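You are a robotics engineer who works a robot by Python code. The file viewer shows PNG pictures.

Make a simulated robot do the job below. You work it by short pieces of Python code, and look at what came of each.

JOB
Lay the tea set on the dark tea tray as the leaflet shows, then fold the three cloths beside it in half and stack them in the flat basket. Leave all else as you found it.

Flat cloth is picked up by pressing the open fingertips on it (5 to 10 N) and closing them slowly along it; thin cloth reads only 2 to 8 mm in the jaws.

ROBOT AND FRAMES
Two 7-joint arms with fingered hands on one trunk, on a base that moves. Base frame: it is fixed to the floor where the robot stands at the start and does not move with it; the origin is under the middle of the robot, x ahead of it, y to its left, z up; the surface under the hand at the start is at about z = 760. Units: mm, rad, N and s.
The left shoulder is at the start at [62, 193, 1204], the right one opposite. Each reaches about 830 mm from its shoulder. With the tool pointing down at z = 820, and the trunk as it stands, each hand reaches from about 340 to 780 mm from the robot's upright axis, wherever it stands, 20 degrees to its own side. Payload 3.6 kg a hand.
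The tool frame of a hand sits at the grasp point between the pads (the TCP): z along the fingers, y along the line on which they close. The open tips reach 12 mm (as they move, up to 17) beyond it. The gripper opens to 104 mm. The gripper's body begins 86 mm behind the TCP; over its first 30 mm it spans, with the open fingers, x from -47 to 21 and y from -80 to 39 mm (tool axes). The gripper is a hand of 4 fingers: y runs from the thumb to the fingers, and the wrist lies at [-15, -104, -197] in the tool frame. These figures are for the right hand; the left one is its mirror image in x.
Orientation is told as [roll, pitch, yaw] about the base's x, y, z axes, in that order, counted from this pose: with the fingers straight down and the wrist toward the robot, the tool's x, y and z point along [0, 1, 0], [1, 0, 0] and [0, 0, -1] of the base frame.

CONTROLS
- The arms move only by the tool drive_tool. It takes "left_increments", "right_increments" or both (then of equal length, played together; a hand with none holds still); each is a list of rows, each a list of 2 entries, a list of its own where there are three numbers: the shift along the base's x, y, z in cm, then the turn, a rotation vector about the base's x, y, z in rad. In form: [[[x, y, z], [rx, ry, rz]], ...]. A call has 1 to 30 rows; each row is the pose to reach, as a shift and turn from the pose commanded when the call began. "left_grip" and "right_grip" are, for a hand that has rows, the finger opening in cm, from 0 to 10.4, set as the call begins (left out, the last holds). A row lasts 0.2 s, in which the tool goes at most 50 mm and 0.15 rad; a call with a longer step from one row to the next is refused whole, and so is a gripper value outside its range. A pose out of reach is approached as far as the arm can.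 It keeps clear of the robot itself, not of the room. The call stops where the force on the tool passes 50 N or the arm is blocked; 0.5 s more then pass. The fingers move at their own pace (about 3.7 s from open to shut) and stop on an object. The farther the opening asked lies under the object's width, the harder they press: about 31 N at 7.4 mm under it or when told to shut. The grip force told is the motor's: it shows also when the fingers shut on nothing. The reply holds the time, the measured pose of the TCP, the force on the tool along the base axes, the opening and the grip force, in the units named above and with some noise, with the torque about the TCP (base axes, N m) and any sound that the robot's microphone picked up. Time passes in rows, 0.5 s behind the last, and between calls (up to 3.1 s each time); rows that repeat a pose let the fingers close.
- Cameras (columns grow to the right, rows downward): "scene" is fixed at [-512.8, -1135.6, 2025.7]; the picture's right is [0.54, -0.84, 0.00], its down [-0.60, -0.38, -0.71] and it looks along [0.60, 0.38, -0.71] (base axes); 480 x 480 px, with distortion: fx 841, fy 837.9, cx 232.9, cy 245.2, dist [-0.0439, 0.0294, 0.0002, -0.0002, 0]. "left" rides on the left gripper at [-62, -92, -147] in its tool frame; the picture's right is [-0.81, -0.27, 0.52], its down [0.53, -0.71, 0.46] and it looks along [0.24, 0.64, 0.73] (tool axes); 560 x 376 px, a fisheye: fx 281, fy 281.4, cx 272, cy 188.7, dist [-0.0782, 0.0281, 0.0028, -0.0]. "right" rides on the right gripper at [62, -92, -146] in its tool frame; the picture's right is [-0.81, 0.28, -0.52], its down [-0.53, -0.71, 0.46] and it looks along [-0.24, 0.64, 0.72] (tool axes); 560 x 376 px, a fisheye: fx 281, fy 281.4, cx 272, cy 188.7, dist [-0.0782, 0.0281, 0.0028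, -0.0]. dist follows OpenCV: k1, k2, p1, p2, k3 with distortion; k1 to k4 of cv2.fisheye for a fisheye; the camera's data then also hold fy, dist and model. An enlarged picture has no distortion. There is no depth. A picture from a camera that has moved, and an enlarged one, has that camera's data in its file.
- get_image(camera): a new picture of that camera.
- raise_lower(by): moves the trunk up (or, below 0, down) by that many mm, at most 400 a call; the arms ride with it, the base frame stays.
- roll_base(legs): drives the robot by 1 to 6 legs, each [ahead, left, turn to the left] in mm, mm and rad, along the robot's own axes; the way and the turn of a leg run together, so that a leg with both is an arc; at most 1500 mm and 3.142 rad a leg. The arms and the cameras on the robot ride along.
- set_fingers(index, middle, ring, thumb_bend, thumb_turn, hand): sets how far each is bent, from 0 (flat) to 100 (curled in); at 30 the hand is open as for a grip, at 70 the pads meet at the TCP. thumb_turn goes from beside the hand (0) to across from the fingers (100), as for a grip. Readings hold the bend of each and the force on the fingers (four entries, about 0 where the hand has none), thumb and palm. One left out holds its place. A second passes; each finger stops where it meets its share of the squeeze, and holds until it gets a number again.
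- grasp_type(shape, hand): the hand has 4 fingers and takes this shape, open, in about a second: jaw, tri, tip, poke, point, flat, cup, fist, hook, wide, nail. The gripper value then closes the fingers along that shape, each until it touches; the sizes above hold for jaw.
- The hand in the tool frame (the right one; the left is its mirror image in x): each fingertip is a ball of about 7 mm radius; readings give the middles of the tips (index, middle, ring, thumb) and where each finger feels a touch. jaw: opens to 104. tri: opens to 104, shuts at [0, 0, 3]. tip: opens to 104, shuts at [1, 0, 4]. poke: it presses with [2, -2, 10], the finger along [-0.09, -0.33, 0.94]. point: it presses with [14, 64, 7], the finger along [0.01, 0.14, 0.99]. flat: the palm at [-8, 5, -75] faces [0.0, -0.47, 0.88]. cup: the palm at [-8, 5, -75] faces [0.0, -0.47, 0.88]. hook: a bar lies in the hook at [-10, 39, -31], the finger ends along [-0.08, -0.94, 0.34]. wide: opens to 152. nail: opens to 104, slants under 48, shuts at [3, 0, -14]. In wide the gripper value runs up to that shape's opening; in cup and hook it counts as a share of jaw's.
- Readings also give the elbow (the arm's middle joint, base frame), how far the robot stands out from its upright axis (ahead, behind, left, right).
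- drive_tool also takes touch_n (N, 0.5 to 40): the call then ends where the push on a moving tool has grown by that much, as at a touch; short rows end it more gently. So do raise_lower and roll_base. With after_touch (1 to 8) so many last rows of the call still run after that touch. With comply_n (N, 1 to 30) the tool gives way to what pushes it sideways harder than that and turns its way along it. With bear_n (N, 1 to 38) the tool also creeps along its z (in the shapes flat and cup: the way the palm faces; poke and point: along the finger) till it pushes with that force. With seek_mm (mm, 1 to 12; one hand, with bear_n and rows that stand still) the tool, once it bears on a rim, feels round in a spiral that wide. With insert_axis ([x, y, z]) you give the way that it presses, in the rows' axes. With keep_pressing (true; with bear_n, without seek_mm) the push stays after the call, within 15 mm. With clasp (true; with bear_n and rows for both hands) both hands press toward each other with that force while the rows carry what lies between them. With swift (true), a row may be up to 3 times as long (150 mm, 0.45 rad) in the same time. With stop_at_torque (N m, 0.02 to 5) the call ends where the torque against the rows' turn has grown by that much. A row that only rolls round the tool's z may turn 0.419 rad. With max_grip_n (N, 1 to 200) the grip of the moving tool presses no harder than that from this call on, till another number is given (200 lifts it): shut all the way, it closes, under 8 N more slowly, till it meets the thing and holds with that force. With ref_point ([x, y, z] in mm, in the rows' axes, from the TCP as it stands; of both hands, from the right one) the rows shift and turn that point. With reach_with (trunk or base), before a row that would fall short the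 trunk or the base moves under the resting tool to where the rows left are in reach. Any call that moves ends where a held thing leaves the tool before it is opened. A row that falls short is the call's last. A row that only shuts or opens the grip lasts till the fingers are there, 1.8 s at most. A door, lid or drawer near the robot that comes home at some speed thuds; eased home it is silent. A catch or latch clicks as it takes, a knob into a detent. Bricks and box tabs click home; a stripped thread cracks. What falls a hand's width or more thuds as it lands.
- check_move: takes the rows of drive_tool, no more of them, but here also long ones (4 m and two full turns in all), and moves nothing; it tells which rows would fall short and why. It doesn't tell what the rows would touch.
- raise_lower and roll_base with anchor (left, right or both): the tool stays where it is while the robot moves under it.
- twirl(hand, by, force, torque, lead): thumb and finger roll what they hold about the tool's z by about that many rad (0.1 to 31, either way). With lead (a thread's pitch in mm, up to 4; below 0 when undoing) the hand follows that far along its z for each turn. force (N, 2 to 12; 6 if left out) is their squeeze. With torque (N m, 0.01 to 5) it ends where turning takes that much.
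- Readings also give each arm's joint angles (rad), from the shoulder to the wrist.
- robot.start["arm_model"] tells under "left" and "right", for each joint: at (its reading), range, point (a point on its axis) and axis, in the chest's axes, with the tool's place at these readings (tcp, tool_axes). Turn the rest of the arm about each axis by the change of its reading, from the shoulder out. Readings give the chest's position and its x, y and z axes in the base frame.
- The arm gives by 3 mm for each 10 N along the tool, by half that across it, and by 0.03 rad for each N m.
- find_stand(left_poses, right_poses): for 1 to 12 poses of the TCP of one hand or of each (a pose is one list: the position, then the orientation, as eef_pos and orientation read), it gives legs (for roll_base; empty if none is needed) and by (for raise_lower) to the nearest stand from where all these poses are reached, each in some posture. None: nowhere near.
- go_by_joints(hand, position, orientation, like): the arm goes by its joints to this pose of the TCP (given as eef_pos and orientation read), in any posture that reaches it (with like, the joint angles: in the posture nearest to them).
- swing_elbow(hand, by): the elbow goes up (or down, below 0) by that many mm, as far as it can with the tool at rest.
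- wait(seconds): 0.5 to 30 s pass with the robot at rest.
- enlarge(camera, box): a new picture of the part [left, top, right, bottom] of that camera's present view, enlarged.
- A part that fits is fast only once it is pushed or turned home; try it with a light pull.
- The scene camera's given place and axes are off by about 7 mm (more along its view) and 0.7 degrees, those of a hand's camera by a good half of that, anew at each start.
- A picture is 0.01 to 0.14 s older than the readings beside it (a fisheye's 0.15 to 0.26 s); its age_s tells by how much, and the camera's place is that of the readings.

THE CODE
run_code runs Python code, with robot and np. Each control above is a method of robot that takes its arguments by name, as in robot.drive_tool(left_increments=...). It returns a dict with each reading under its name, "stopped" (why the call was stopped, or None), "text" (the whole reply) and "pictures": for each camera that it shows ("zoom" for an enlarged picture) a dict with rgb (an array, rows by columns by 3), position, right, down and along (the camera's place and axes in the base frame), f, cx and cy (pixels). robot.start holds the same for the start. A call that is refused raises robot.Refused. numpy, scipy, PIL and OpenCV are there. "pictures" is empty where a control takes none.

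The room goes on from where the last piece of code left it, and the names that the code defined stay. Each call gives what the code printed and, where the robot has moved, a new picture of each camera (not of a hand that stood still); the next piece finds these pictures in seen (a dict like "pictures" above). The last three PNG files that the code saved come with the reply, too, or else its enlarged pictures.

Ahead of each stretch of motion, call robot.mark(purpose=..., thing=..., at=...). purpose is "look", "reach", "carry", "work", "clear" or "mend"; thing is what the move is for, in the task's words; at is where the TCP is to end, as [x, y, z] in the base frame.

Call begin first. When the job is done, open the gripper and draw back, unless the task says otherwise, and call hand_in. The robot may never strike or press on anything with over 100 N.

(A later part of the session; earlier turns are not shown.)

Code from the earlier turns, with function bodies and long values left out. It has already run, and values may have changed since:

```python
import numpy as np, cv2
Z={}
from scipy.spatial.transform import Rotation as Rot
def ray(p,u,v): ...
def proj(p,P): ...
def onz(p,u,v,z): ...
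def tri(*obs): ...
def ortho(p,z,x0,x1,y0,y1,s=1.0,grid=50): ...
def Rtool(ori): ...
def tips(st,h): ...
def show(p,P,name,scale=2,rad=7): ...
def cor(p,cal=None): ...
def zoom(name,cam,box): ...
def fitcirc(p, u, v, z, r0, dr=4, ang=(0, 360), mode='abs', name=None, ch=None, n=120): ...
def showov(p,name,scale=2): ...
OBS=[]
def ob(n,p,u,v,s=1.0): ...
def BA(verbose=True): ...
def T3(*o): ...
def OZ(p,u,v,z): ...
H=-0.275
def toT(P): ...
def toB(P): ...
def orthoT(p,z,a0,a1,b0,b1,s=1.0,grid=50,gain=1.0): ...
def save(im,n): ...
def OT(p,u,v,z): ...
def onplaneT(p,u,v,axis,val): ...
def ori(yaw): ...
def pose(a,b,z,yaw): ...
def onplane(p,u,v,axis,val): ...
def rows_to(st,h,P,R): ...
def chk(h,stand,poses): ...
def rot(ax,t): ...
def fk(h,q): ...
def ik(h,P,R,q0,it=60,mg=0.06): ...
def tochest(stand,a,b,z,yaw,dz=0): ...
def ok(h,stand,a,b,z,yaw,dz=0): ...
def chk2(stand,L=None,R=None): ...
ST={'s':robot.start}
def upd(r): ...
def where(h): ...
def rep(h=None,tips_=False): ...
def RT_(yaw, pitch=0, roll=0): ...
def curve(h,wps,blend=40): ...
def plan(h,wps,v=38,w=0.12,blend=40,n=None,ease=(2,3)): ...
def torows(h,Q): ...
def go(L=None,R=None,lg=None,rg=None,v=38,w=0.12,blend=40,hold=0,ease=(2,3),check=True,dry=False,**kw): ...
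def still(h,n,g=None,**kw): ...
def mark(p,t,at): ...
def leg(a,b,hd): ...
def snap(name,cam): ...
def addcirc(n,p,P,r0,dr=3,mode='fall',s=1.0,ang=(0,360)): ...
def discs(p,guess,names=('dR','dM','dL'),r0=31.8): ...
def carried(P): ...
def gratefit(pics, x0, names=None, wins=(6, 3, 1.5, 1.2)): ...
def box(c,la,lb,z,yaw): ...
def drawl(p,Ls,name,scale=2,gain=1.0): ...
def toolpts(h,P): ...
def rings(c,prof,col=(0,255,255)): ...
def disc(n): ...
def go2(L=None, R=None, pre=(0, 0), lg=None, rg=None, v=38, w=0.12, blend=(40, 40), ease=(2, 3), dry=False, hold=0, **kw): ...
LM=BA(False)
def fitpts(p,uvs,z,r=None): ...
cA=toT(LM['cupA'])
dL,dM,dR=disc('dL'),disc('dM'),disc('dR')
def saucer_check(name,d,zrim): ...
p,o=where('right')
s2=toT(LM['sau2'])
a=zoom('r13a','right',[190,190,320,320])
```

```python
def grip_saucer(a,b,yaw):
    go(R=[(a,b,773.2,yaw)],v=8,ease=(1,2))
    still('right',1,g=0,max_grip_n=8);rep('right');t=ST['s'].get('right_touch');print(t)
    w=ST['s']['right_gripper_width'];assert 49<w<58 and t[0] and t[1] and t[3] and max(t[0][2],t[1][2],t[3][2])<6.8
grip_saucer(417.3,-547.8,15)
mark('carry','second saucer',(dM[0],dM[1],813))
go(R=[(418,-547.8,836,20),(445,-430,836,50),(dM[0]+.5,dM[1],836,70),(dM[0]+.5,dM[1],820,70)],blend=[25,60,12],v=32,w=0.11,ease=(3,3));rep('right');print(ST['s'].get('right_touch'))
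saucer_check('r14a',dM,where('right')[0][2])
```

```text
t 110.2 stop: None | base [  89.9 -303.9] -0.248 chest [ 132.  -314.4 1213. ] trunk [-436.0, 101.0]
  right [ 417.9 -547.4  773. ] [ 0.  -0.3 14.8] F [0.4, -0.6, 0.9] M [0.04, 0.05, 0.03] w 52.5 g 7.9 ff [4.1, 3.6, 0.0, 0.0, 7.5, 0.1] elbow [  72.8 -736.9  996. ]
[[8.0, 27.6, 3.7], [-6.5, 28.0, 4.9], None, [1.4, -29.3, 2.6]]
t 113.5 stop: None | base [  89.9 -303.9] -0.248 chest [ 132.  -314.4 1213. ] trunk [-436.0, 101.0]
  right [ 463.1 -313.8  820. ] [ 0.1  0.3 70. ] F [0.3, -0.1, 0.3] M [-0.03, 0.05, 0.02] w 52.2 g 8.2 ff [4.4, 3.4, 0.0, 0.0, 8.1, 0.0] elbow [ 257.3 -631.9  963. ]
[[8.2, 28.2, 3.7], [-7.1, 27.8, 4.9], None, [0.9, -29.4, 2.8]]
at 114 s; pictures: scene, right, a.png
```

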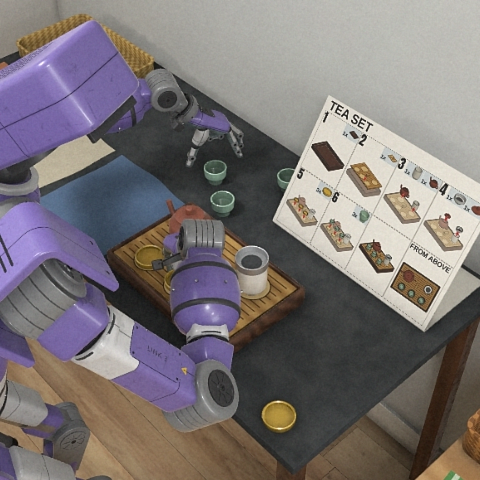

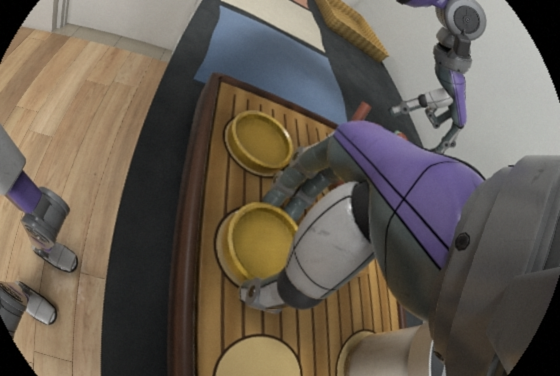

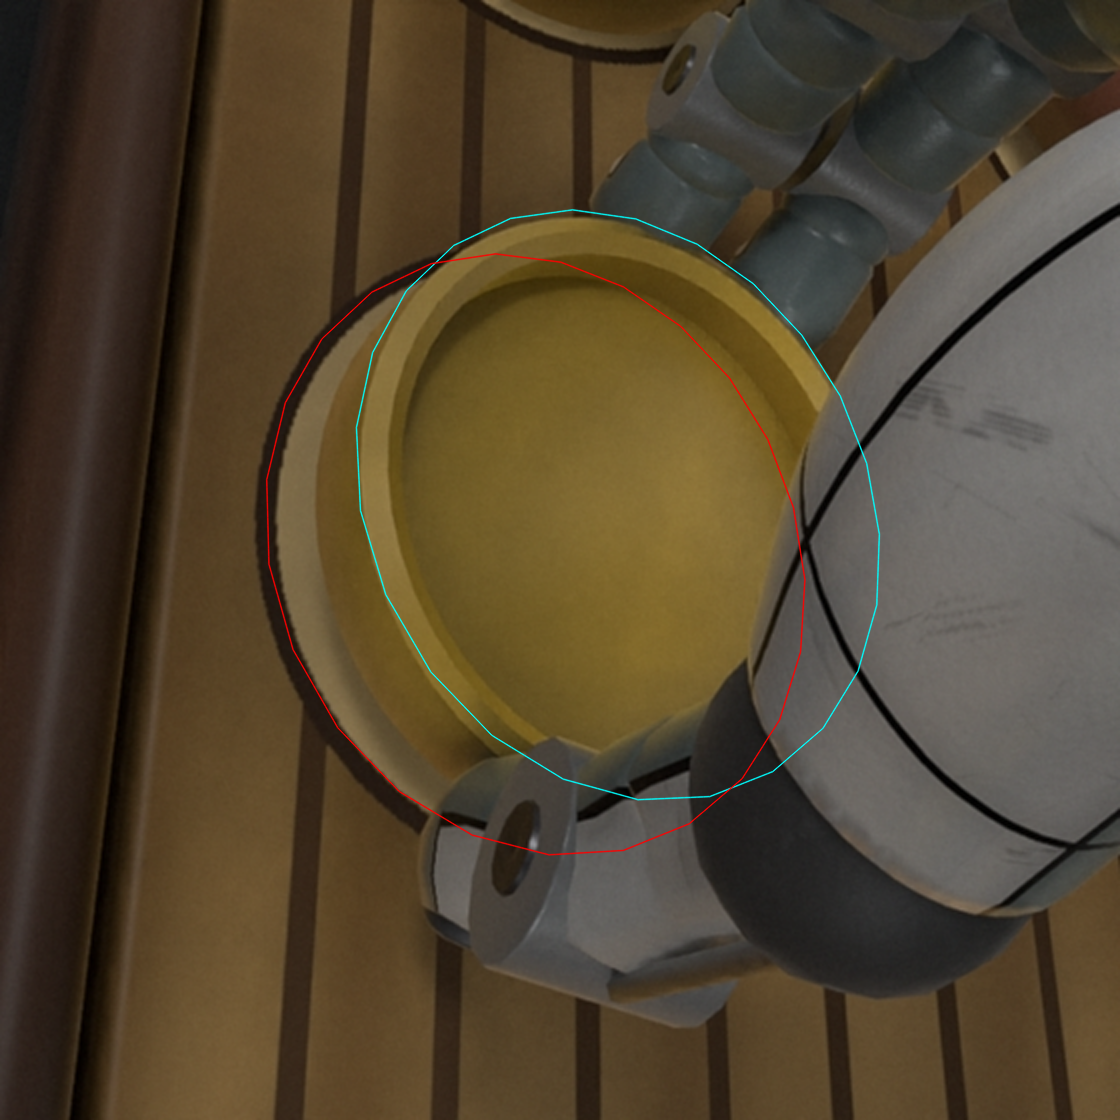

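```python
p,o=where('right')
go(R=[(p[0]+0.4,p[1],810,o[2])],v=3.5,ease=(1,1),touch_n=2);rep('right')
p,o=where('right');s3=toT(LM['sau3'])
assert ST['s']['stopped'] and p[2]<817
mark('reach','third saucer',(s3[0],s3[1],773.3))
go2(R=[(p[0],p[1],842,o[2]),(440,-480,842,52),(s3[0],s3[1],836,35),(s3[0],s3[1],785,35)],pre=(0,3),blend=(40,[12,80,30]),rg=74,v=36);rep('right')
a=zoom('r15a','right',[190,190,320,320]);c,r=addcirc('tmp',a,LM['sau3'],29.6,s=1);OBS.pop();print(c,s3)
assert np.linalg.norm(c[:2]-s3[:2])<3
grip_saucer(*(0.5*(c[:2]+s3[:2])),35)
mark('carry','third saucer',(dR[0],dR[1],813))
go(R=[(s3[0],s3[1],836,38),(dR[0]+.3,dR[1],836,72),(dR[0]+.3,dR[1],820,72)],blend=[40,12],v=32,w=0.11,ease=(3,3));rep('right');print(ST['s'].get('right_touch'))
saucer_check('r16a',dR,where('right')[0][2])
```

```text
t 117.5 stop: stopped in row 4 (right hand): the force on the tool changed by as much as was asked; the commanded pose now lies on the row's line, as far along as the tool got | base [  89.9 -303.9] -0.248 chest [ 131.9 -314.4 1213. ] trunk [-436.0, 101.0]
  right [ 463.5 -313.5  813. ] [-0.1 -0.2 69.8] F [0.1, 0.0, 0.9] M [-0.02, 0.02, 0.01] w 52.2 g 7.8 ff [4.5, 3.7, 0.1, 0.1, 8.2, 0.0] elbow [ 253.1 -632.   960. ]
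t 122.3 stop: None | base [  89.9 -303.9] -0.248 chest [ 132.  -314.4 1213. ] trunk [-436.0, 101.0]
  right [ 417.  -649.4  784.7] [ 0.   0.  35.2] F [0.2, -0.1, 0.5] M [-0.02, 0.07, 0.0] w 74.8 g 0.1 ff [0.0, 0.0, 0.0, 0.1, 0.0, 0.1] elbow [  74.1 -789.6 1075. ]
tmp c [ 223.5 -737.5] z 773.3934916711385 r 29.3 res 0.19 px [306.3 221.2]
[ 415.3 -649.1  773.4] [ 416.5 -648.6  773.4]
t 125.5 stop: None | base [  89.9 -303.9] -0.248 chest [ 132.  -314.4 1213. ] trunk [-436.0, 101.0]
  right [ 416.1 -648.3  773.2] [ 0.   0.  34.8] F [0.7, -0.1, 0.4] M [0.0, 0.05, 0.01] w 52.2 g 8.0 ff [3.5, 4.0, 0.0, 0.0, 7.3, 0.0] elbow [  74.3 -786.4 1068. ]
[[6.5, 28.2, 4.5], [-7.4, 27.4, 4.5], None, [0.0, -29.8, 2.8]]
t 128.7 stop: None | base [  89.9 -303.9] -0.248 chest [ 132.  -314.4 1213. ] trunk [-436.0, 101.0]
  right [ 465.3 -408.8  819.6] [-0.1  0.  72.4] F [0.2, 0.1, 0.0] M [-0.05, 0.04, 0.01] w 51.9 g 8.4 ff [3.1, 4.7, 0.0, 0.1, 7.7, 0.1] elbow [ 222.2 -691.7  983. ]
[[7.1, 26.7, 4.1], [-6.8, 28.1, 3.4], None, [-0.4, -30.2, 3.0]]
at 129 s; pictures: scene, right, a.png
```

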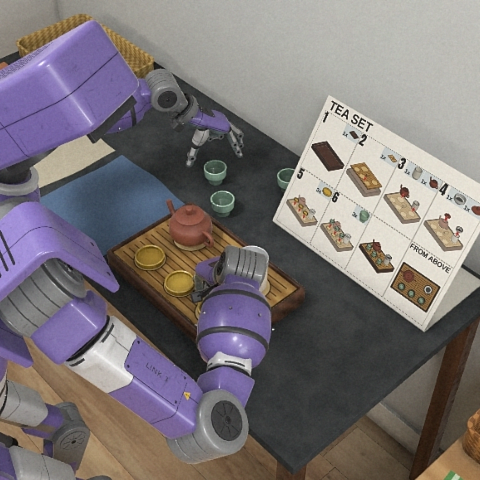

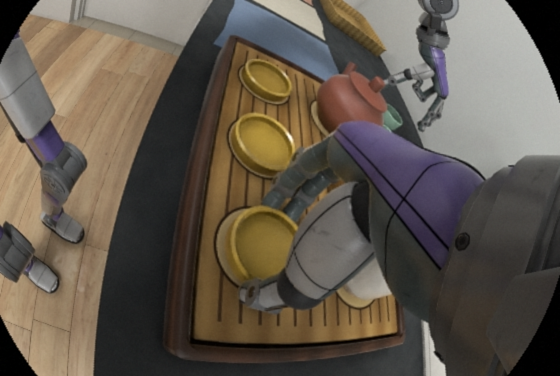

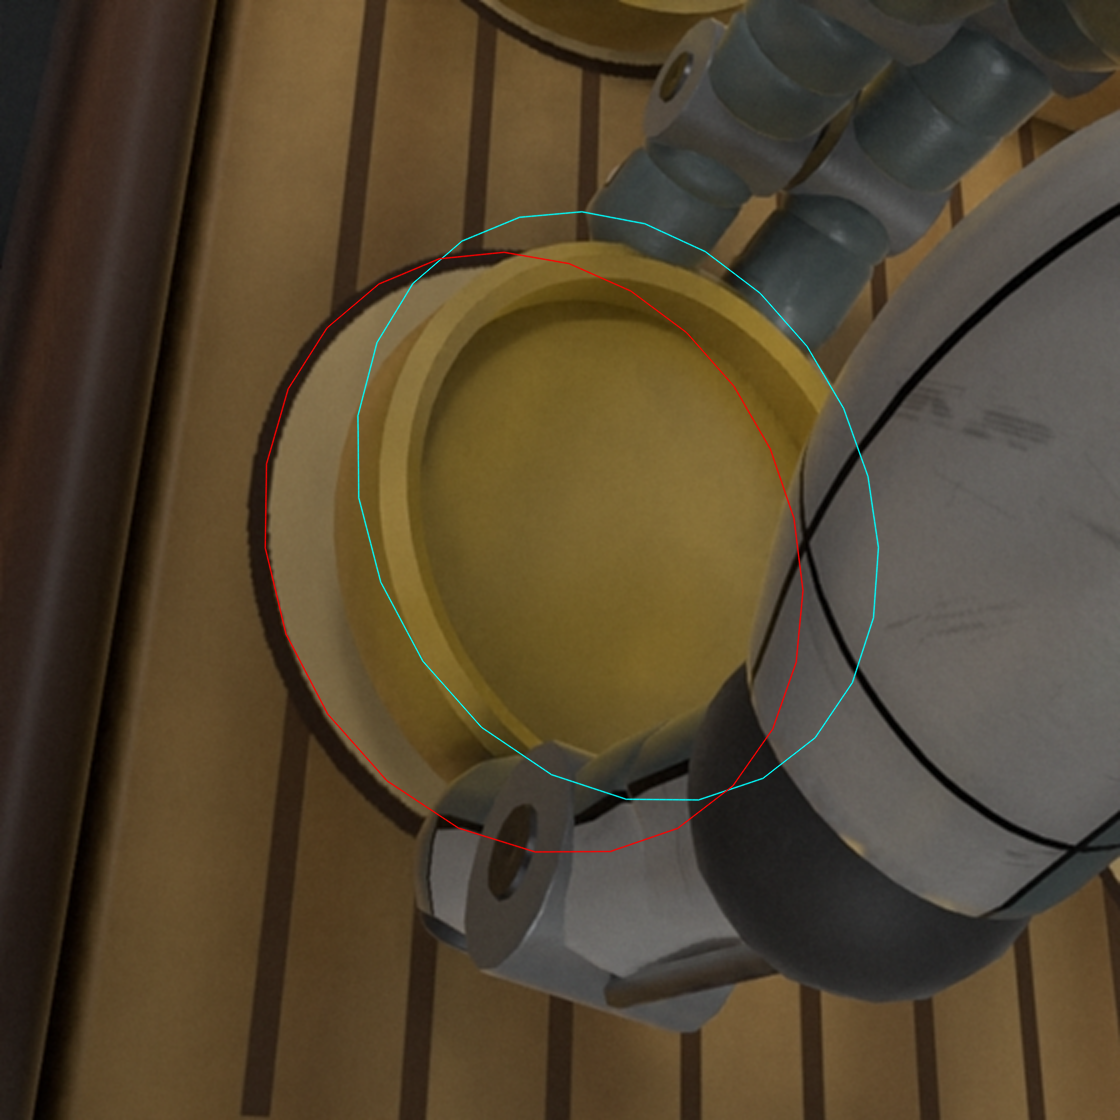

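```python
p,o=where('right')
c,res=fitpts(Z['r16a'],np.array([(380,480),(400,375),(470,285),(590,241),(720,275),(815,375),(400,600),(470,715)])/2,p[2],29.5);print(c,res)
d=np.clip(dR[:2]-c[:2],-3,3)
go(R=[(p[0]+d[0],p[1]+d[1],817,o[2]),(p[0]+d[0],p[1]+d[1],810,o[2])],v=3.5,blend=1.5,ease=(1,1),touch_n=2);rep('right')
p,o=where('right');assert ST['s']['stopped'] and p[2]<817
a=zoom('l19a','left',[230,190,370,320]);c,r=addcirc('tmp',a,LM['cupA'],26,s=1);OBS.pop();print(c,cA)
mark('reach','first cup',(c[0],c[1],795))
go2(R=[(p[0],p[1],875,o[2]),(385,-690,935,5)],L=[(cA[0]+.8,cA[1],795.5,-20)],pre=(6,3),blend=(40,[35]),rg=74,lg=72,v=36);rep(None,True)
still('left',1,g=0,max_grip_n=8);rep('left',True);print(ST['s'].get('left_touch'))
```

```text
[ 468.  -411.7   29.5] [-0.1  0.  -0.2  0.1  0.4 -1.3 -0.1 -0.7]
t 132.5 stop: stopped in row 4 (right hand): the force on the tool changed by as much as was asked; the commanded pose now lies on the row's line, as far along as the tool got | base [  89.9 -303.9] -0.248 chest [ 131.9 -314.3 1213. ] trunk [-436.0, 101.0]
  right [ 462.7 -404.8  813.8] [-0.2 -0.2 72.2] F [0.5, 0.2, 1.8] M [-0.05, 0.07, 0.03] w 51.3 g 8.2 ff [3.1, 5.0, 0.0, 0.0, 8.1, 0.0] elbow [ 220.4 -689.   980. ]
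tmp c [ 697.2 -283.7] z 801.8860196321875 r 26.0 res 0.05 px [236.2 233.7]
[748.  -83.7 801.9] [747.9 -83.4 801.9]
t 137.6 stop: None | base [  89.9 -303.9] -0.248 chest [ 132.1 -314.3 1213. ] trunk [-436.0, 101.0]
  left [748.4 -83.5 795.4] [ -0.2   0.1 -19.9] F [0.1, 0.3, 0.1] M [-0.04, 0.02, -0.01] w 71.6 g 0.0 ff [0.1, 0.0, 0.1, 0.0, 0.0, 0.0] elbow [ 377.1   40.9 1015.1]
   tips [[-8.8, 42.0, 4.0], [8.9, 43.2, 4.4], [25.3, -6.8, -55.8], [-0.1, -44.2, 2.9]] q [0.93, 0.782, -0.435, 1.286, 0.881, -0.916, -0.016]
  right [ 384.7 -691.4  934.6] [0.4 0.2 4.9] F [0.5, 0.1, 0.3] M [-0.03, 0.09, -0.02] w 76.0 g 0.0 ff [0.1, 0.1, 0.0, 0.0, 0.0, 0.0] elbow [  46.5 -805.6 1274. ]
   tips [[8.1, 45.0, 4.1], [-9.3, 43.4, 4.1], [-24.6, -7.1, -56.2], [0.3, -45.7, 2.9]] q [0.518, 1.836, -0.536, 2.347, 0.974, -0.511, 0.745]
t 139.5 stop: None | base [  89.9 -303.9] -0.248 chest [ 132.  -314.4 1213. ] trunk [-436.0, 101.0]
  left [748.5 -83.4 795.7] [ -0.2   0.1 -19.9] F [0.4, 0.2, 0.4] M [-0.03, -0.01, 0.0] w 42.9 g 8.3 ff [4.1, 4.0, 0.0, 0.1, 7.4, 0.0] elbow [ 377.1   40.9 1015.1]
   tips [[-9.2, 27.7, 3.4], [9.0, 29.8, 4.4], [25.0, -7.0, -60.6], [-0.6, -31.0, 3.0]] q [0.93, 0.782, -0.435, 1.286, 0.881, -0.916, -0.016]
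[[-6.7, 24.1, 4.1], [6.9, 24.4, 4.4], None, [-0.6, -24.8, 2.4]]
at 139 s; pictures: scene, right, left, 258_zoom.png
```

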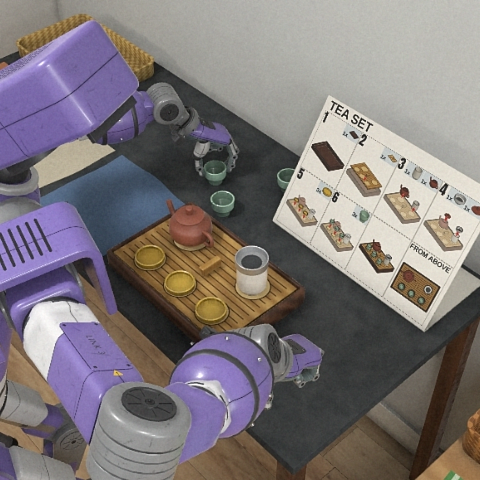

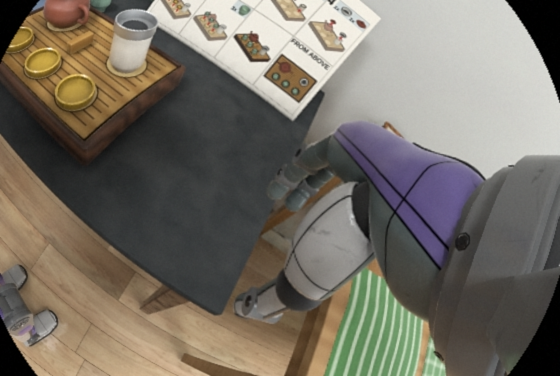

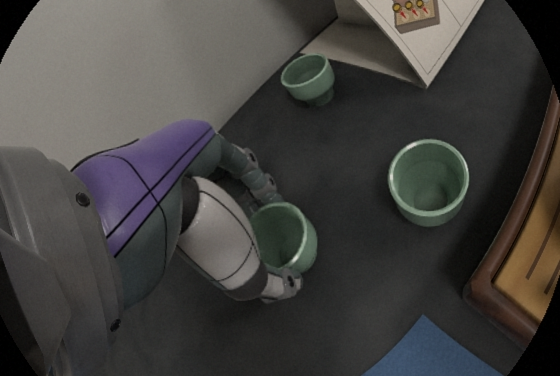

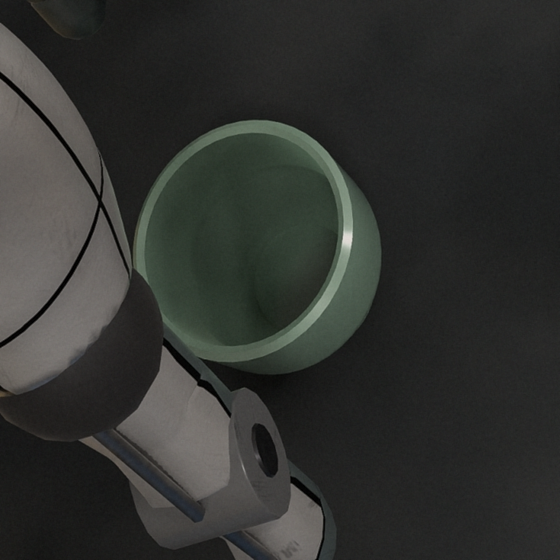

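```python
s=zoom('s17','scene',[120,215,250,345]);SA={}
for n,d in(('L',dL),('M',dM),('R',dR)):
    c,r=addcirc('tmp',s,toB([d[0],d[1],814]),29.8);OBS.pop();SA[n]=c;print(n,c,(c-d)[:2].round(1))
c=SA['R']
mark('carry','first cup',(c[0],c[1],840))
go(L=[(746,-83,868,-24),(462,-85,868,-62),(c[0],c[1],868,-75),(c[0],c[1],852,-75)],blend=[45,90,12],v=36,w=0.11,ease=(3,3));rep('left',True);print(ST['s'].get('left_touch'))
def cup_check(name,c):
    a=zoom(name,'left',[220,170,370,320]);p,o=where('left');s=zoom('tmp','scene',[125,215,245,335])
    Ls=rings(p,[(26,p[2]+6.3),(16,p[2]-33.7)])+rings(c,[(29.8,814)],(255,0,0))
    drawl(a,Ls,'a.png',1);drawl(s,Ls,'b.png')
cup_check('l20a',c)
```

```text
tmp c [ 383.9 -336.4] z 814.0 r 29.9 res 0.18 px [109.8 148.6]
L [ 460.8 -219.5  814. ] [-0.7 -0.8]
tmp c [ 359.  -428.9] z 814.0 r 29.7 res 0.22 px [220.3 244.6]
M [ 462.  -315.3  814. ] [-1.4 -1.8]
tmp c [ 334.5 -519. ] z 814.0 r 29.8 res 0.20 px [334.5 344.4]
R [ 462.9 -408.7  814. ] [-2.4 -0.4]
t 144.2 stop: None | base [  89.9 -303.9] -0.248 chest [ 132.  -314.2 1213.1] trunk [-436.0, 101.0]
  left [ 463.5 -408.8  852.3] [ -0.2  -0.1 -75.2] F [0.0, 0.0, -0.2] M [0.01, -0.01, 0.01] w 42.9 g 7.6 ff [4.0, 3.9, 0.0, 0.0, 7.7, 0.0] elbow [365.5 -43.4 956. ]
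   tips [[-9.2, 27.7, 3.4], [9.8, 28.2, 3.5], [25.3, -4.1, -65.9], [-0.6, -31.0, 3.0]] q [0.887, 0.489, -0.845, 2.121, 0.719, -1.326, 0.01]
[[-8.2, 23.6, 4.6], [7.3, 23.0, 3.7], None, [-1.0, -24.5, 3.1]]
at 144 s; pictures: scene, left, a.png, b.png
```

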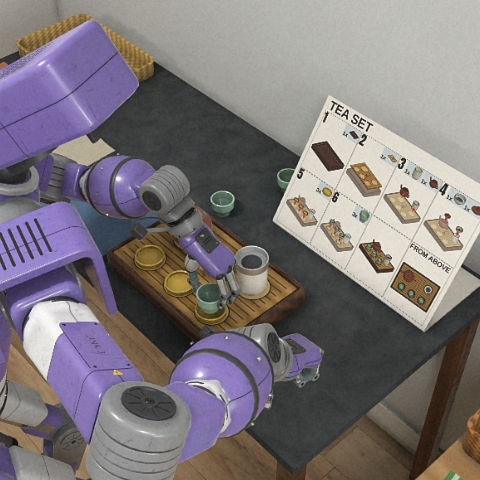

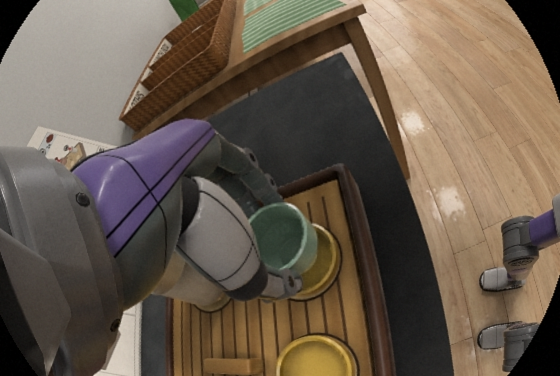

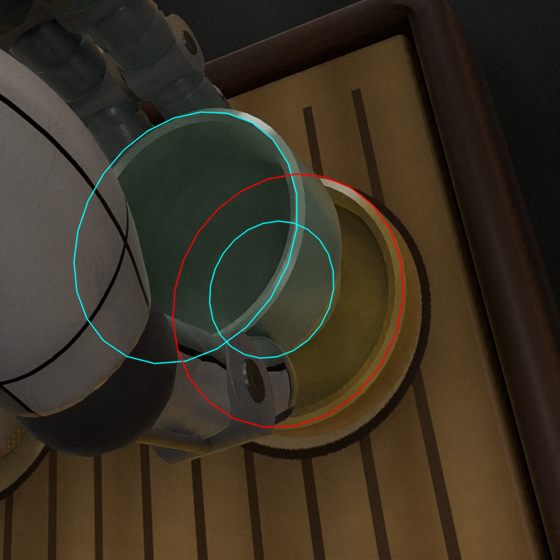

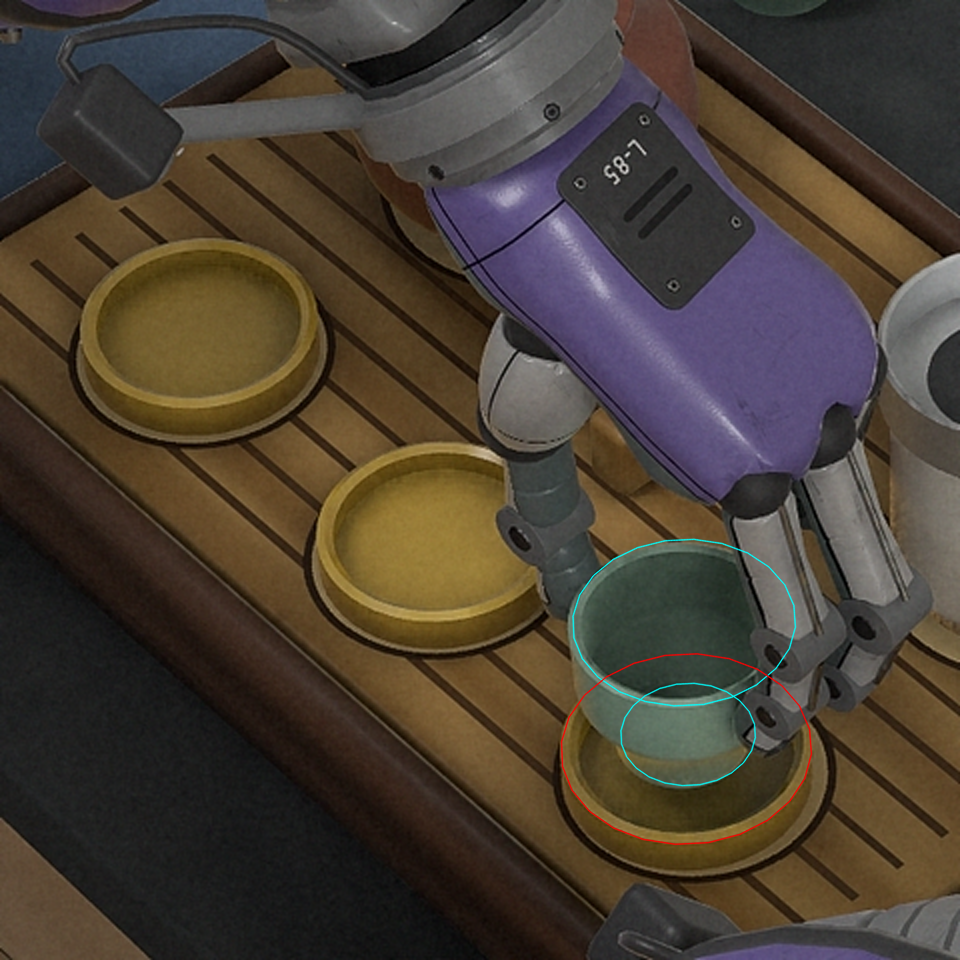

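```python
def set_cup(da=0,db=0):
    p,o=where('left')
    go(L=[(p[0]+da,p[1]+db,834,o[2])],v=4,ease=(1,1),touch_n=2);rep('left')
    p,o=where('left');assert ST['s']['stopped'] and p[2]<844;return p,o
p,o=set_cup(0.3,0.3)
cB=toT(LM['cupB2'])
mark('reach','second cup',(cB[0],cB[1],795.5))
go2(L=[(p[0],p[1],878,o[2]),(462,-85,878,-62),(cB[0]-20,cB[1]+75,870,-45),(cB[0],cB[1],850,-45),(cB[0],cB[1],820,-45)],pre=(3,0),blend=([12,80,50,15],40),lg=68,v=40);rep('left')
a=zoom('l21a','left',[230,180,370,320]);c,r=addcirc('tmp',a,toB([cB[0],cB[1],801.8]),26,s=1);OBS.pop();print(c,cB)
```

```text
t 145.8 stop: stopped in row 5 (left hand): the force on the tool changed by as much as was asked; the commanded pose now lies on the row's line, as far along as the tool got | base [  89.9 -303.9] -0.248 chest [ 131.9 -314.3 1213.1] trunk [-436.0, 100.0]
  left [ 463.4 -409.   841.6] [  0.2   0.  -75.1] F [-0.4, 0.3, 0.5] M [-0.04, -0.08, 0.05] w 43.5 g 7.9 ff [4.2, 4.1, 0.0, 0.0, 8.1, 0.1] elbow [362.1 -42.3 954. ]
t 151.8 stop: None | base [  89.9 -303.9] -0.248 chest [ 132.1 -314.5 1213.2] trunk [-436.0, 100.0]
  left [ 690.7 -176.6  819.4] [  0.2   0.2 -45. ] F [-0.2, 0.3, -0.1] M [-0.05, -0.03, 0.01] w 69.9 g 0.1 ff [0.1, 0.1, 0.0, 0.0, 0.0, 0.0] elbow [ 372.1   43.7 1014. ]
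tmp c [ 615.7 -356.7] z 801.8 r 25.7 res 0.10 px [217.2 246.7]
[ 689.4 -176.1  801.8] [ 690.6 -176.7  803.4]
at 152 s; pictures: scene, left, 273_zoom.png
```

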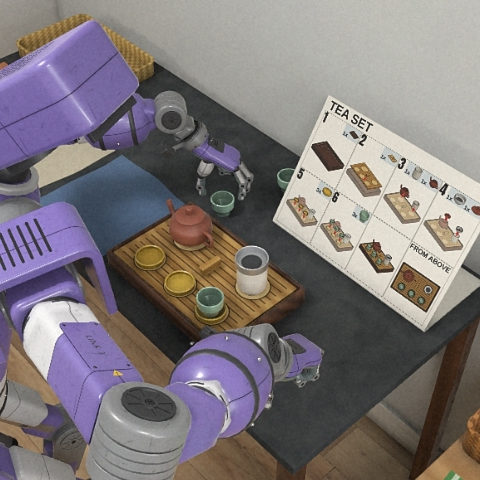

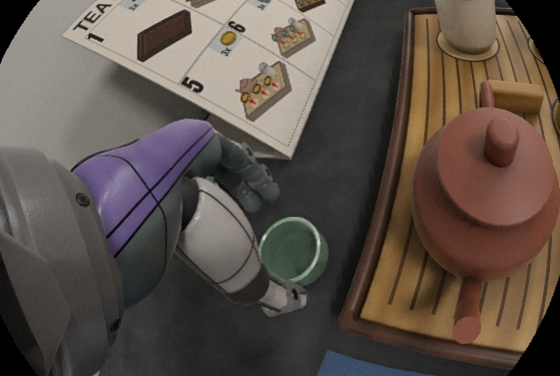

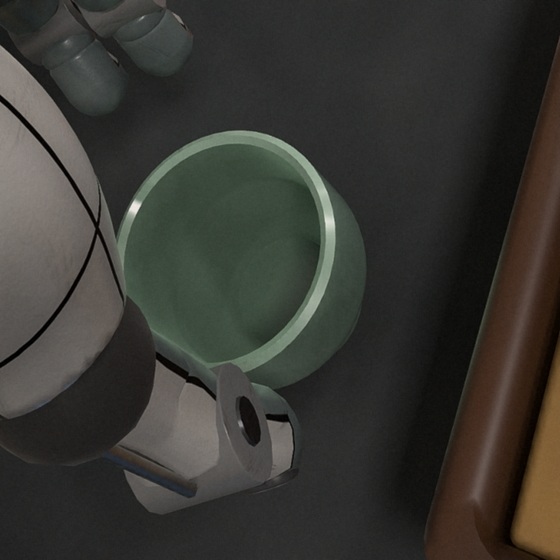

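```python
def grip_cup(a,b,yaw):
    go(L=[(a,b,795.5,yaw)],v=12,ease=(1,2))
    still('left',1,g=0,max_grip_n=8);rep('left');t=ST['s'].get('left_touch');print(t)
    w=ST['s']['left_gripper_width'];assert 39<w<48 and t[0] and t[1] and t[3]
grip_cup(690.6,-176.7,-45)
c=SA['M']
mark('carry','second cup',(c[0],c[1],841))
go(L=[(690,-174,872,-45),(660,-72,872,-50),(462,-72,872,-65),(c[0]+.5,c[1],872,-75),(c[0]+.5,c[1],852,-75)],blend=[35,50,80,12],v=36,w=0.11,ease=(3,3));rep('left');print(ST['s'].get('left_touch'))
cup_check('l22a',c)
```

```text
t 154.6 stop: None | base [  89.9 -303.9] -0.248 chest [ 132.  -314.4 1213.2] trunk [-436.0, 100.0]
  left [ 690.5 -176.2  796.1] [  0.2   0.1 -45. ] F [-0.2, 0.4, 0.0] M [-0.07, -0.03, 0.01] w 43.2 g 8.0 ff [3.5, 4.4, 0.0, 0.1, 7.9, 0.0] elbow [ 369.4   38.8 1007. ]
[[-8.3, 22.0, 4.7], [6.8, 22.1, 3.8], None, [-1.6, -27.2, 3.5]]
t 159.1 stop: None | base [  89.9 -303.9] -0.248 chest [ 131.8 -314.3 1214.1] trunk [-436.0, 100.0]
  left [ 462.7 -315.7  851.3] [ -0.3   0.  -74.8] F [-0.2, 0.1, 0.0] M [0.01, -0.03, 0.02] w 43.2 g 7.8 ff [3.3, 4.7, 0.0, 0.0, 7.9, 0.1] elbow [325.1  40.8 978. ]
[[-9.2, 22.3, 3.9], [7.7, 21.7, 3.5], None, [-0.8, -27.2, 3.7]]
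at 159 s; pictures: scene, left, a.png, b.png
```

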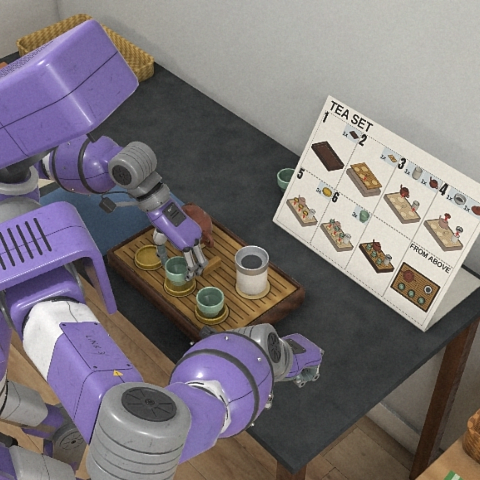

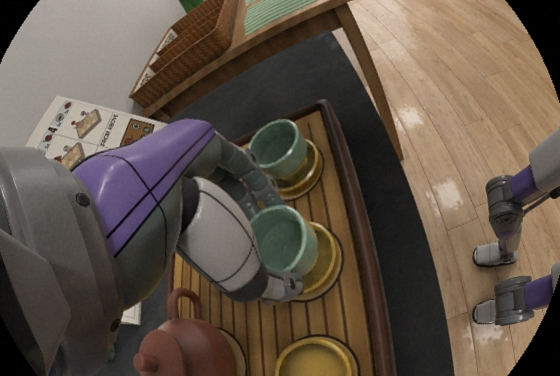

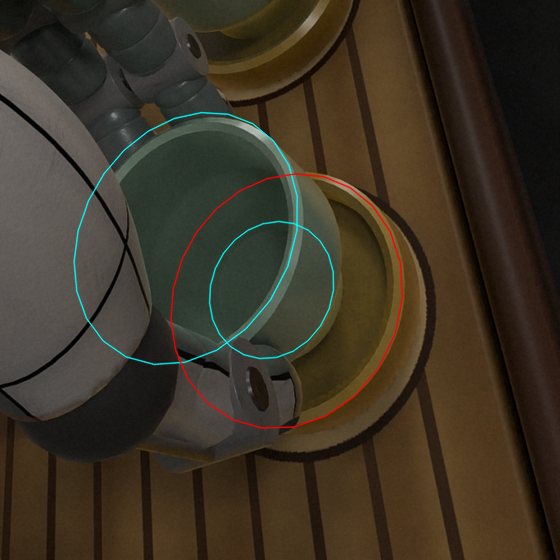

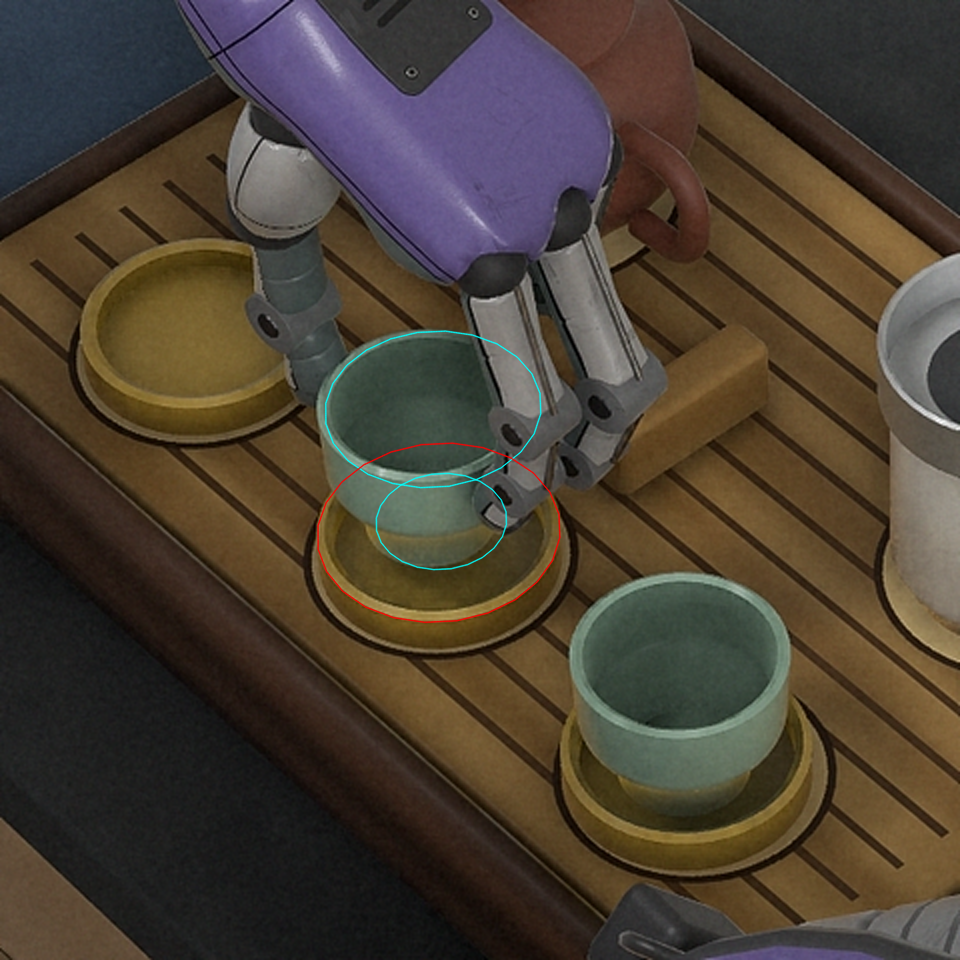

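```python
p,o=set_cup(1.0,-1.3)
cC=toT(LM['cupC'])
mark('reach','third cup',(cC[0],cC[1],795.5))
go2(L=[(p[0],p[1],878,o[2]),(465,-72,878,-62),(690,-90,872,-22),(cC[0],cC[1],848,-7),(cC[0],cC[1],820,-7)],pre=(3,0),blend=([12,85,60,18],40),lg=68,v=40);rep('left',True)
a=zoom('l23a','left',[230,180,370,320]);c,r=addcirc('tmp',a,toB([cC[0],cC[1],802]),26,s=1);OBS.pop();print(c,cC)
```

```text
t 160.6 stop: stopped in row 5 (left hand): the force on the tool changed by as much as was asked; the commanded pose now lies on the row's line, as far along as the tool got | base [  89.9 -303.9] -0.248 chest [ 131.6 -314.2 1214. ] trunk [-437.0, 100.0]
  left [ 463.6 -316.5  841.6] [ -0.2  -0.1 -74.8] F [-0.2, 0.0, 0.5] M [-0.01, -0.03, 0.01] w 43.5 g 8.2 ff [3.6, 4.9, 0.0, 0.1, 8.3, 0.0] elbow [322.2  40.  976. ]
t 167.2 stop: None | base [  89.9 -303.9] -0.248 chest [ 131.5 -314.3 1214.8] trunk [-437.0, 100.0]
  left [ 851.8 -214.7  820.2] [ 0.2 -0.1 -7.4] F [-0.4, 0.1, 0.0] M [-0.02, -0.06, 0.02] w 67.3 g 0.1 ff [0.1, 0.1, 0.2, 0.0, 0.0, 0.0] elbow [ 471.6 -117.4 1058. ]
   tips [[-9.7, 40.9, 4.1], [10.1, 40.6, 3.7], [24.2, -7.1, -55.3], [0.3, -41.8, 3.4]] q [1.41, 0.316, -0.571, 0.644, 0.494, -0.876, 0.232]
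tmp c [ 762.3 -439.4] z 802.0 r 25.9 res 0.05 px [220.  232.9]
[ 852.9 -215.9  802. ] [ 852.8 -214.6  802.4]
at 167 s; pictures: scene, left, 287_zoom.png
```

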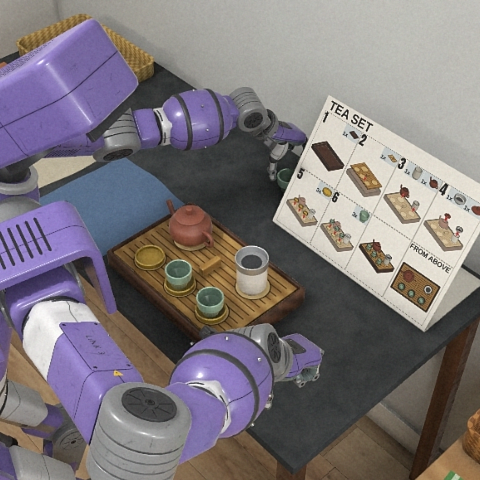

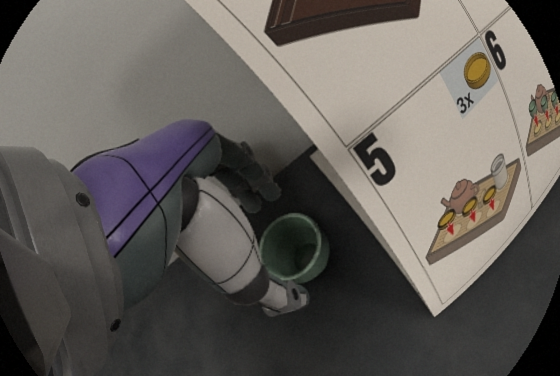

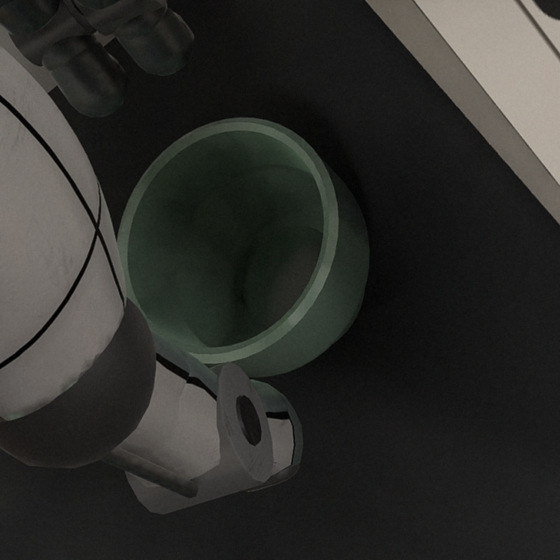

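```python
grip_cup(853.5,-215.7,-7)
c=SA['L']
mark('carry','third cup',(c[0],c[1],841))
go(L=[(850,-213,850,-9),(690,-85,872,-28),(462,-72,872,-70),(c[0]+.7,c[1]-.3,872,-80),(c[0]+.7,c[1]-.3,852,-80)],blend=[30,70,70,12],v=38,w=0.11,ease=(3,3));rep('left');print(ST['s'].get('left_touch'))
cup_check('l24a',c)
```

```text
t 169.9 stop: None | base [  89.9 -303.9] -0.248 chest [ 131.6 -314.2 1214.8] trunk [-437.0, 100.0]
  left [ 854.3 -215.5  794.9] [ 0.2 -0.1 -6.8] F [0.0, -0.3, -0.1] M [0.03, -0.06, 0.04] w 44.1 g 7.9 ff [3.5, 3.8, 0.1, 0.0, 6.9, 0.0] elbow [ 477.6 -138.5 1068. ]
[[-6.9, 23.2, 4.4], [8.1, 23.3, 3.9], None, [0.9, -25.3, 1.5]]
t 174.5 stop: None | base [  89.9 -303.9] -0.248 chest [ 131.7 -314.3 1214.2] trunk [-437.0, 100.0]
  left [ 461.1 -219.5  852.2] [ -0.4   0.2 -79.8] F [-0.3, 0.1, -0.2] M [-0.01, -0.05, 0.03] w 42.9 g 7.6 ff [4.0, 3.7, 0.0, 0.0, 7.5, 0.0] elbow [ 288.3  119.8 1043. ]
[[-8.5, 22.6, 3.5], [8.2, 22.5, 2.9], None, [0.8, -25.5, 3.0]]
at 175 s; pictures: scene, left, a.png, b.png
```

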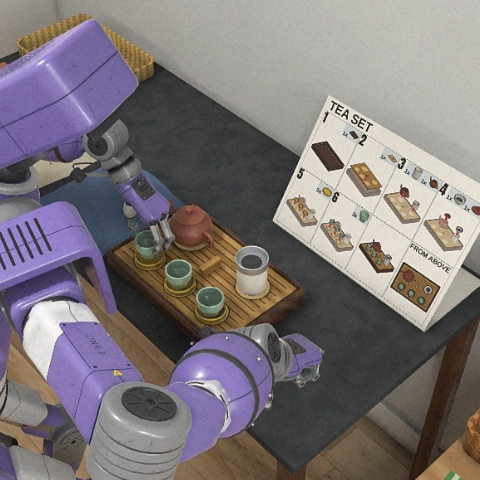

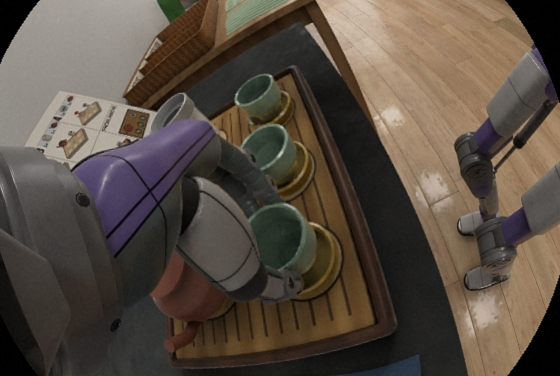

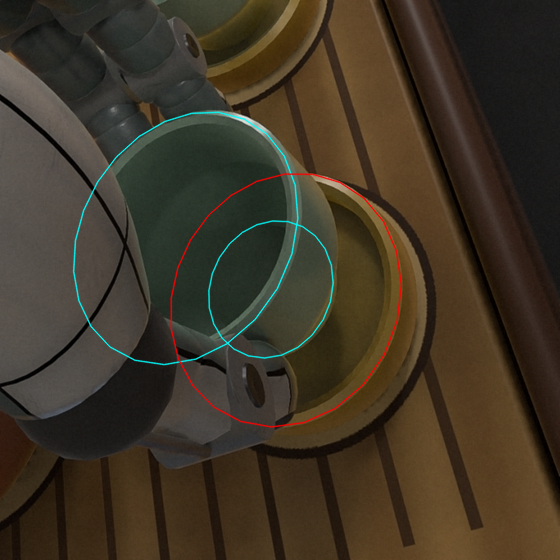

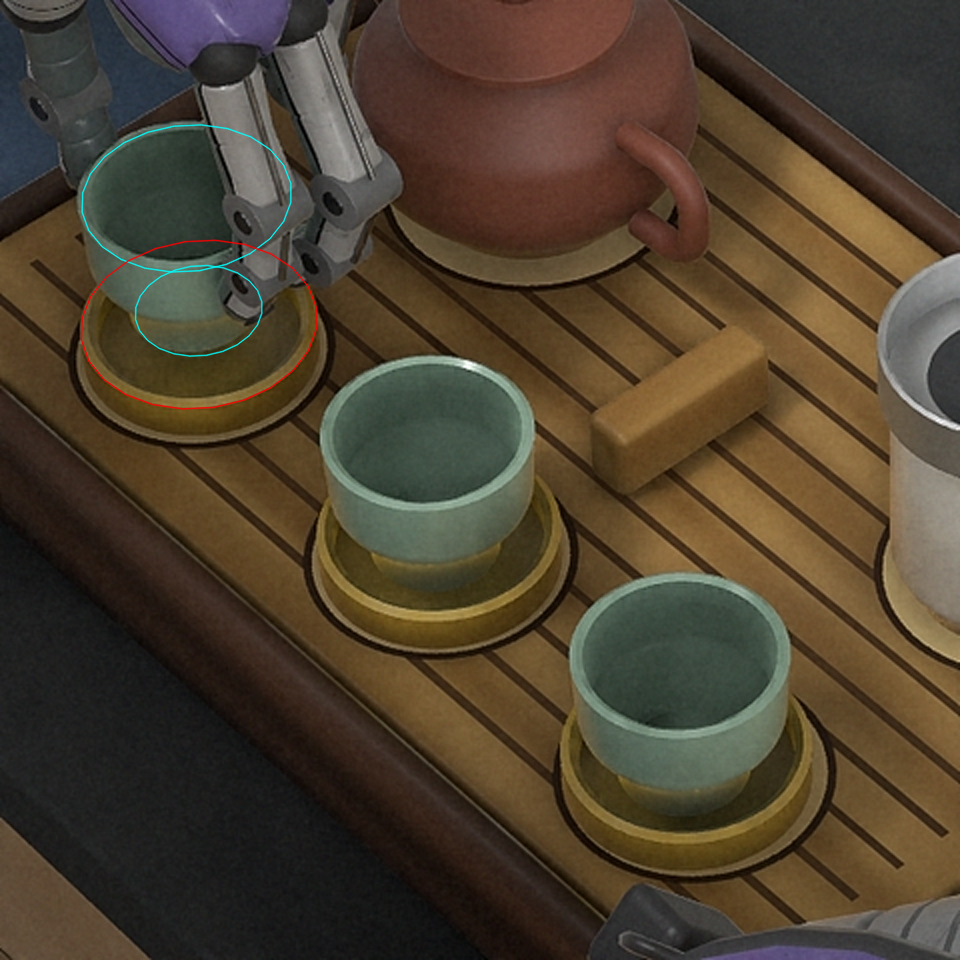

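```python
p,o=set_cup(0.2,-0.5)
B=Z['basket']
for z in(815,822,830): print(z,[OT(B,*uv,z)[:2].tolist() for uv in((46,106),(208,37),(387,152),(231,241))])
print('bottom',[OT(B,*uv,761)[:2].tolist() for uv in((52,143),(140,202),(225,265),(300,236),(386,192))])
save(orthoT(B,822,620,1000,280,760,2,50),'a.png');save(orthoT(B,764,620,1000,280,760,2,50),'b.png')
st=ST['s']
def chk3(stand,L,R):
    x,y,t=st['robot x, y, heading'];t=H-0.248
    Rb=Rot.from_euler('z',t).as_matrix();sa,sb,sh=stand;Rs=Rot.from_euler('z',-sh).as_matrix();kw={}
    for h,poses in(('left',L),('right',R)):
        kw[h+'_increments']=[rows_to(st,h,np.array([x,y,0])+Rb@Rs@np.array([a-sa,b-sb,z]),Rtool([0,0,t+np.radians(yw)-sh])) for a,b,z,yw in poses]
    r=robot.check_move(**kw);print(stand,[l[:300] for l in r['text'].split('\n') if 'fingertips' not in l])
def both(c,pts,half=92,yw=0): return [(a,(c if b is None else b)+half,z,-yw) for a,b,z in pts],[(a,(c if b is None else b)-half,z,yw) for a,b,z in pts]
for sa in(110,135):
  for sb,c in((-60,12),(400,288),(400,565),(350,565)):
    pts=[(560,None,880),(517,None,820),(517,None,773),(517,None,860),(570,None,930)]
    if sb>0: pts+=[(680,525,930),(735,525,865),(840,525,778),(860,525,800)]
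    print(c,end=' ');chk3((sa,sb,0),*both(c,pts))
```

```text
t 176.2 stop: stopped in row 6 (left hand): the force on the tool changed by as much as was asked; the commanded pose now lies on the row's line, as far along as the tool got | base [  89.9 -303.9] -0.248 chest [ 131.6 -314.3 1214.2] trunk [-437.0, 99.0]
  left [ 461.4 -220.   840.5] [  0.   -0.2 -79.9] F [-0.3, -0.4, 0.4] M [0.06, -0.06, 0.03] w 43.5 g 7.9 ff [4.1, 3.7, 0.1, 0.0, 7.6, 0.0] elbow [ 284.6  118.7 1039. ]
815 [[679.8, 664.6], [892.5, 670.7], [901.2, 349.0], [687.6, 323.3]]
822 [[674.8, 653.7], [886.3, 659.8], [895.0, 339.9], [682.6, 314.3]]
830 [[669.1, 641.2], [879.2, 647.2], [887.8, 329.4], [676.8, 304.1]]
bottom [[683.7, 678.0], [694.3, 515.9], [697.9, 361.2], [785.5, 352.3], [901.9, 358.0]]
12 (110, -60, 0) ['every row is in reach']
288 (110, 400, 0) ['left hand would fall short: row 8, 9 (row 8: the arm is stretched; short by 9.0 mm and 0.0 rad; the last pose is in reach with the trunk moved by -50.0 mm; with reach_with the robot looks for a place from which the rows are in reach)', 'right hand would fall short: row 8, 9 (row 8: the arm is stretched; short by 46.0 mm and 0.0 rad; the last pose is in reach with the trunk moved by -150.0 mm; with reach_with the robot looks for a place from which the rows are in reach)']
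565 (110, 400, 0) ['left hand would fall short: row 8, 9 (row 8: the arm is stretched; short by 9.0 mm and 0.0 rad; the last pose is in reach with the trunk moved by -50.0 mm; with reach_with the robot looks for a place from which the rows are in reach)', 'right hand would fall short: row 8, 9 (row 8: the arm is stretched; short by 46.0 mm and 0.0 rad; the last pose is in reach with the trunk moved by -150.0 mm; with reach_with the robot looks for a place from which the rows are in reach)']
565 (110, 350, 0) ['left hand would fall short: row 8, 9 (row 8: the arm is stretched; short by 16.0 mm and 0.0 rad; the last pose is in reach with the trunk moved by -50.0 mm; with reach_with the robot looks for a place from which the rows are in reach)', 'right hand would fall short: row 8, 9 (row 8: the arm is stretched; short by 69.0 mm and 0.0 rad; the last pose is in reach with the trunk moved by -250.0 mm; with reach_with the robot looks for a place from which the rows are in reach)']
12 (135, -60, 0) ['every row is in reach']
288 (135, 400, 0) ['right hand would fall short: row 8, 9 (row 8: the arm is stretched; short by 22.0 mm and 0.0 rad; the last pose is in reach with the trunk moved by -100.0 mm; with reach_with the robot looks for a place from which the rows are in reach)']
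565 (135, 400, 0) ['right hand would fall short: row 8, 9 (row 8: the arm is stretched; short by 22.0 mm and 0.0 rad; the last pose is in reach with the trunk moved by -100.0 mm; with reach_with the robot looks for a place from which the rows are in reach)']
565 (135, 350, 0) ['right hand would fall short: row 8, 9 (row 8: the arm is stretched; short by 44.0 mm and 0.0 rad; the last pose is in reach with the trunk moved by -150.0 mm; with reach_with the robot looks for a place from which the rows are in reach)']
at 176 s; pictures: scene, left, a.png, b.png
```

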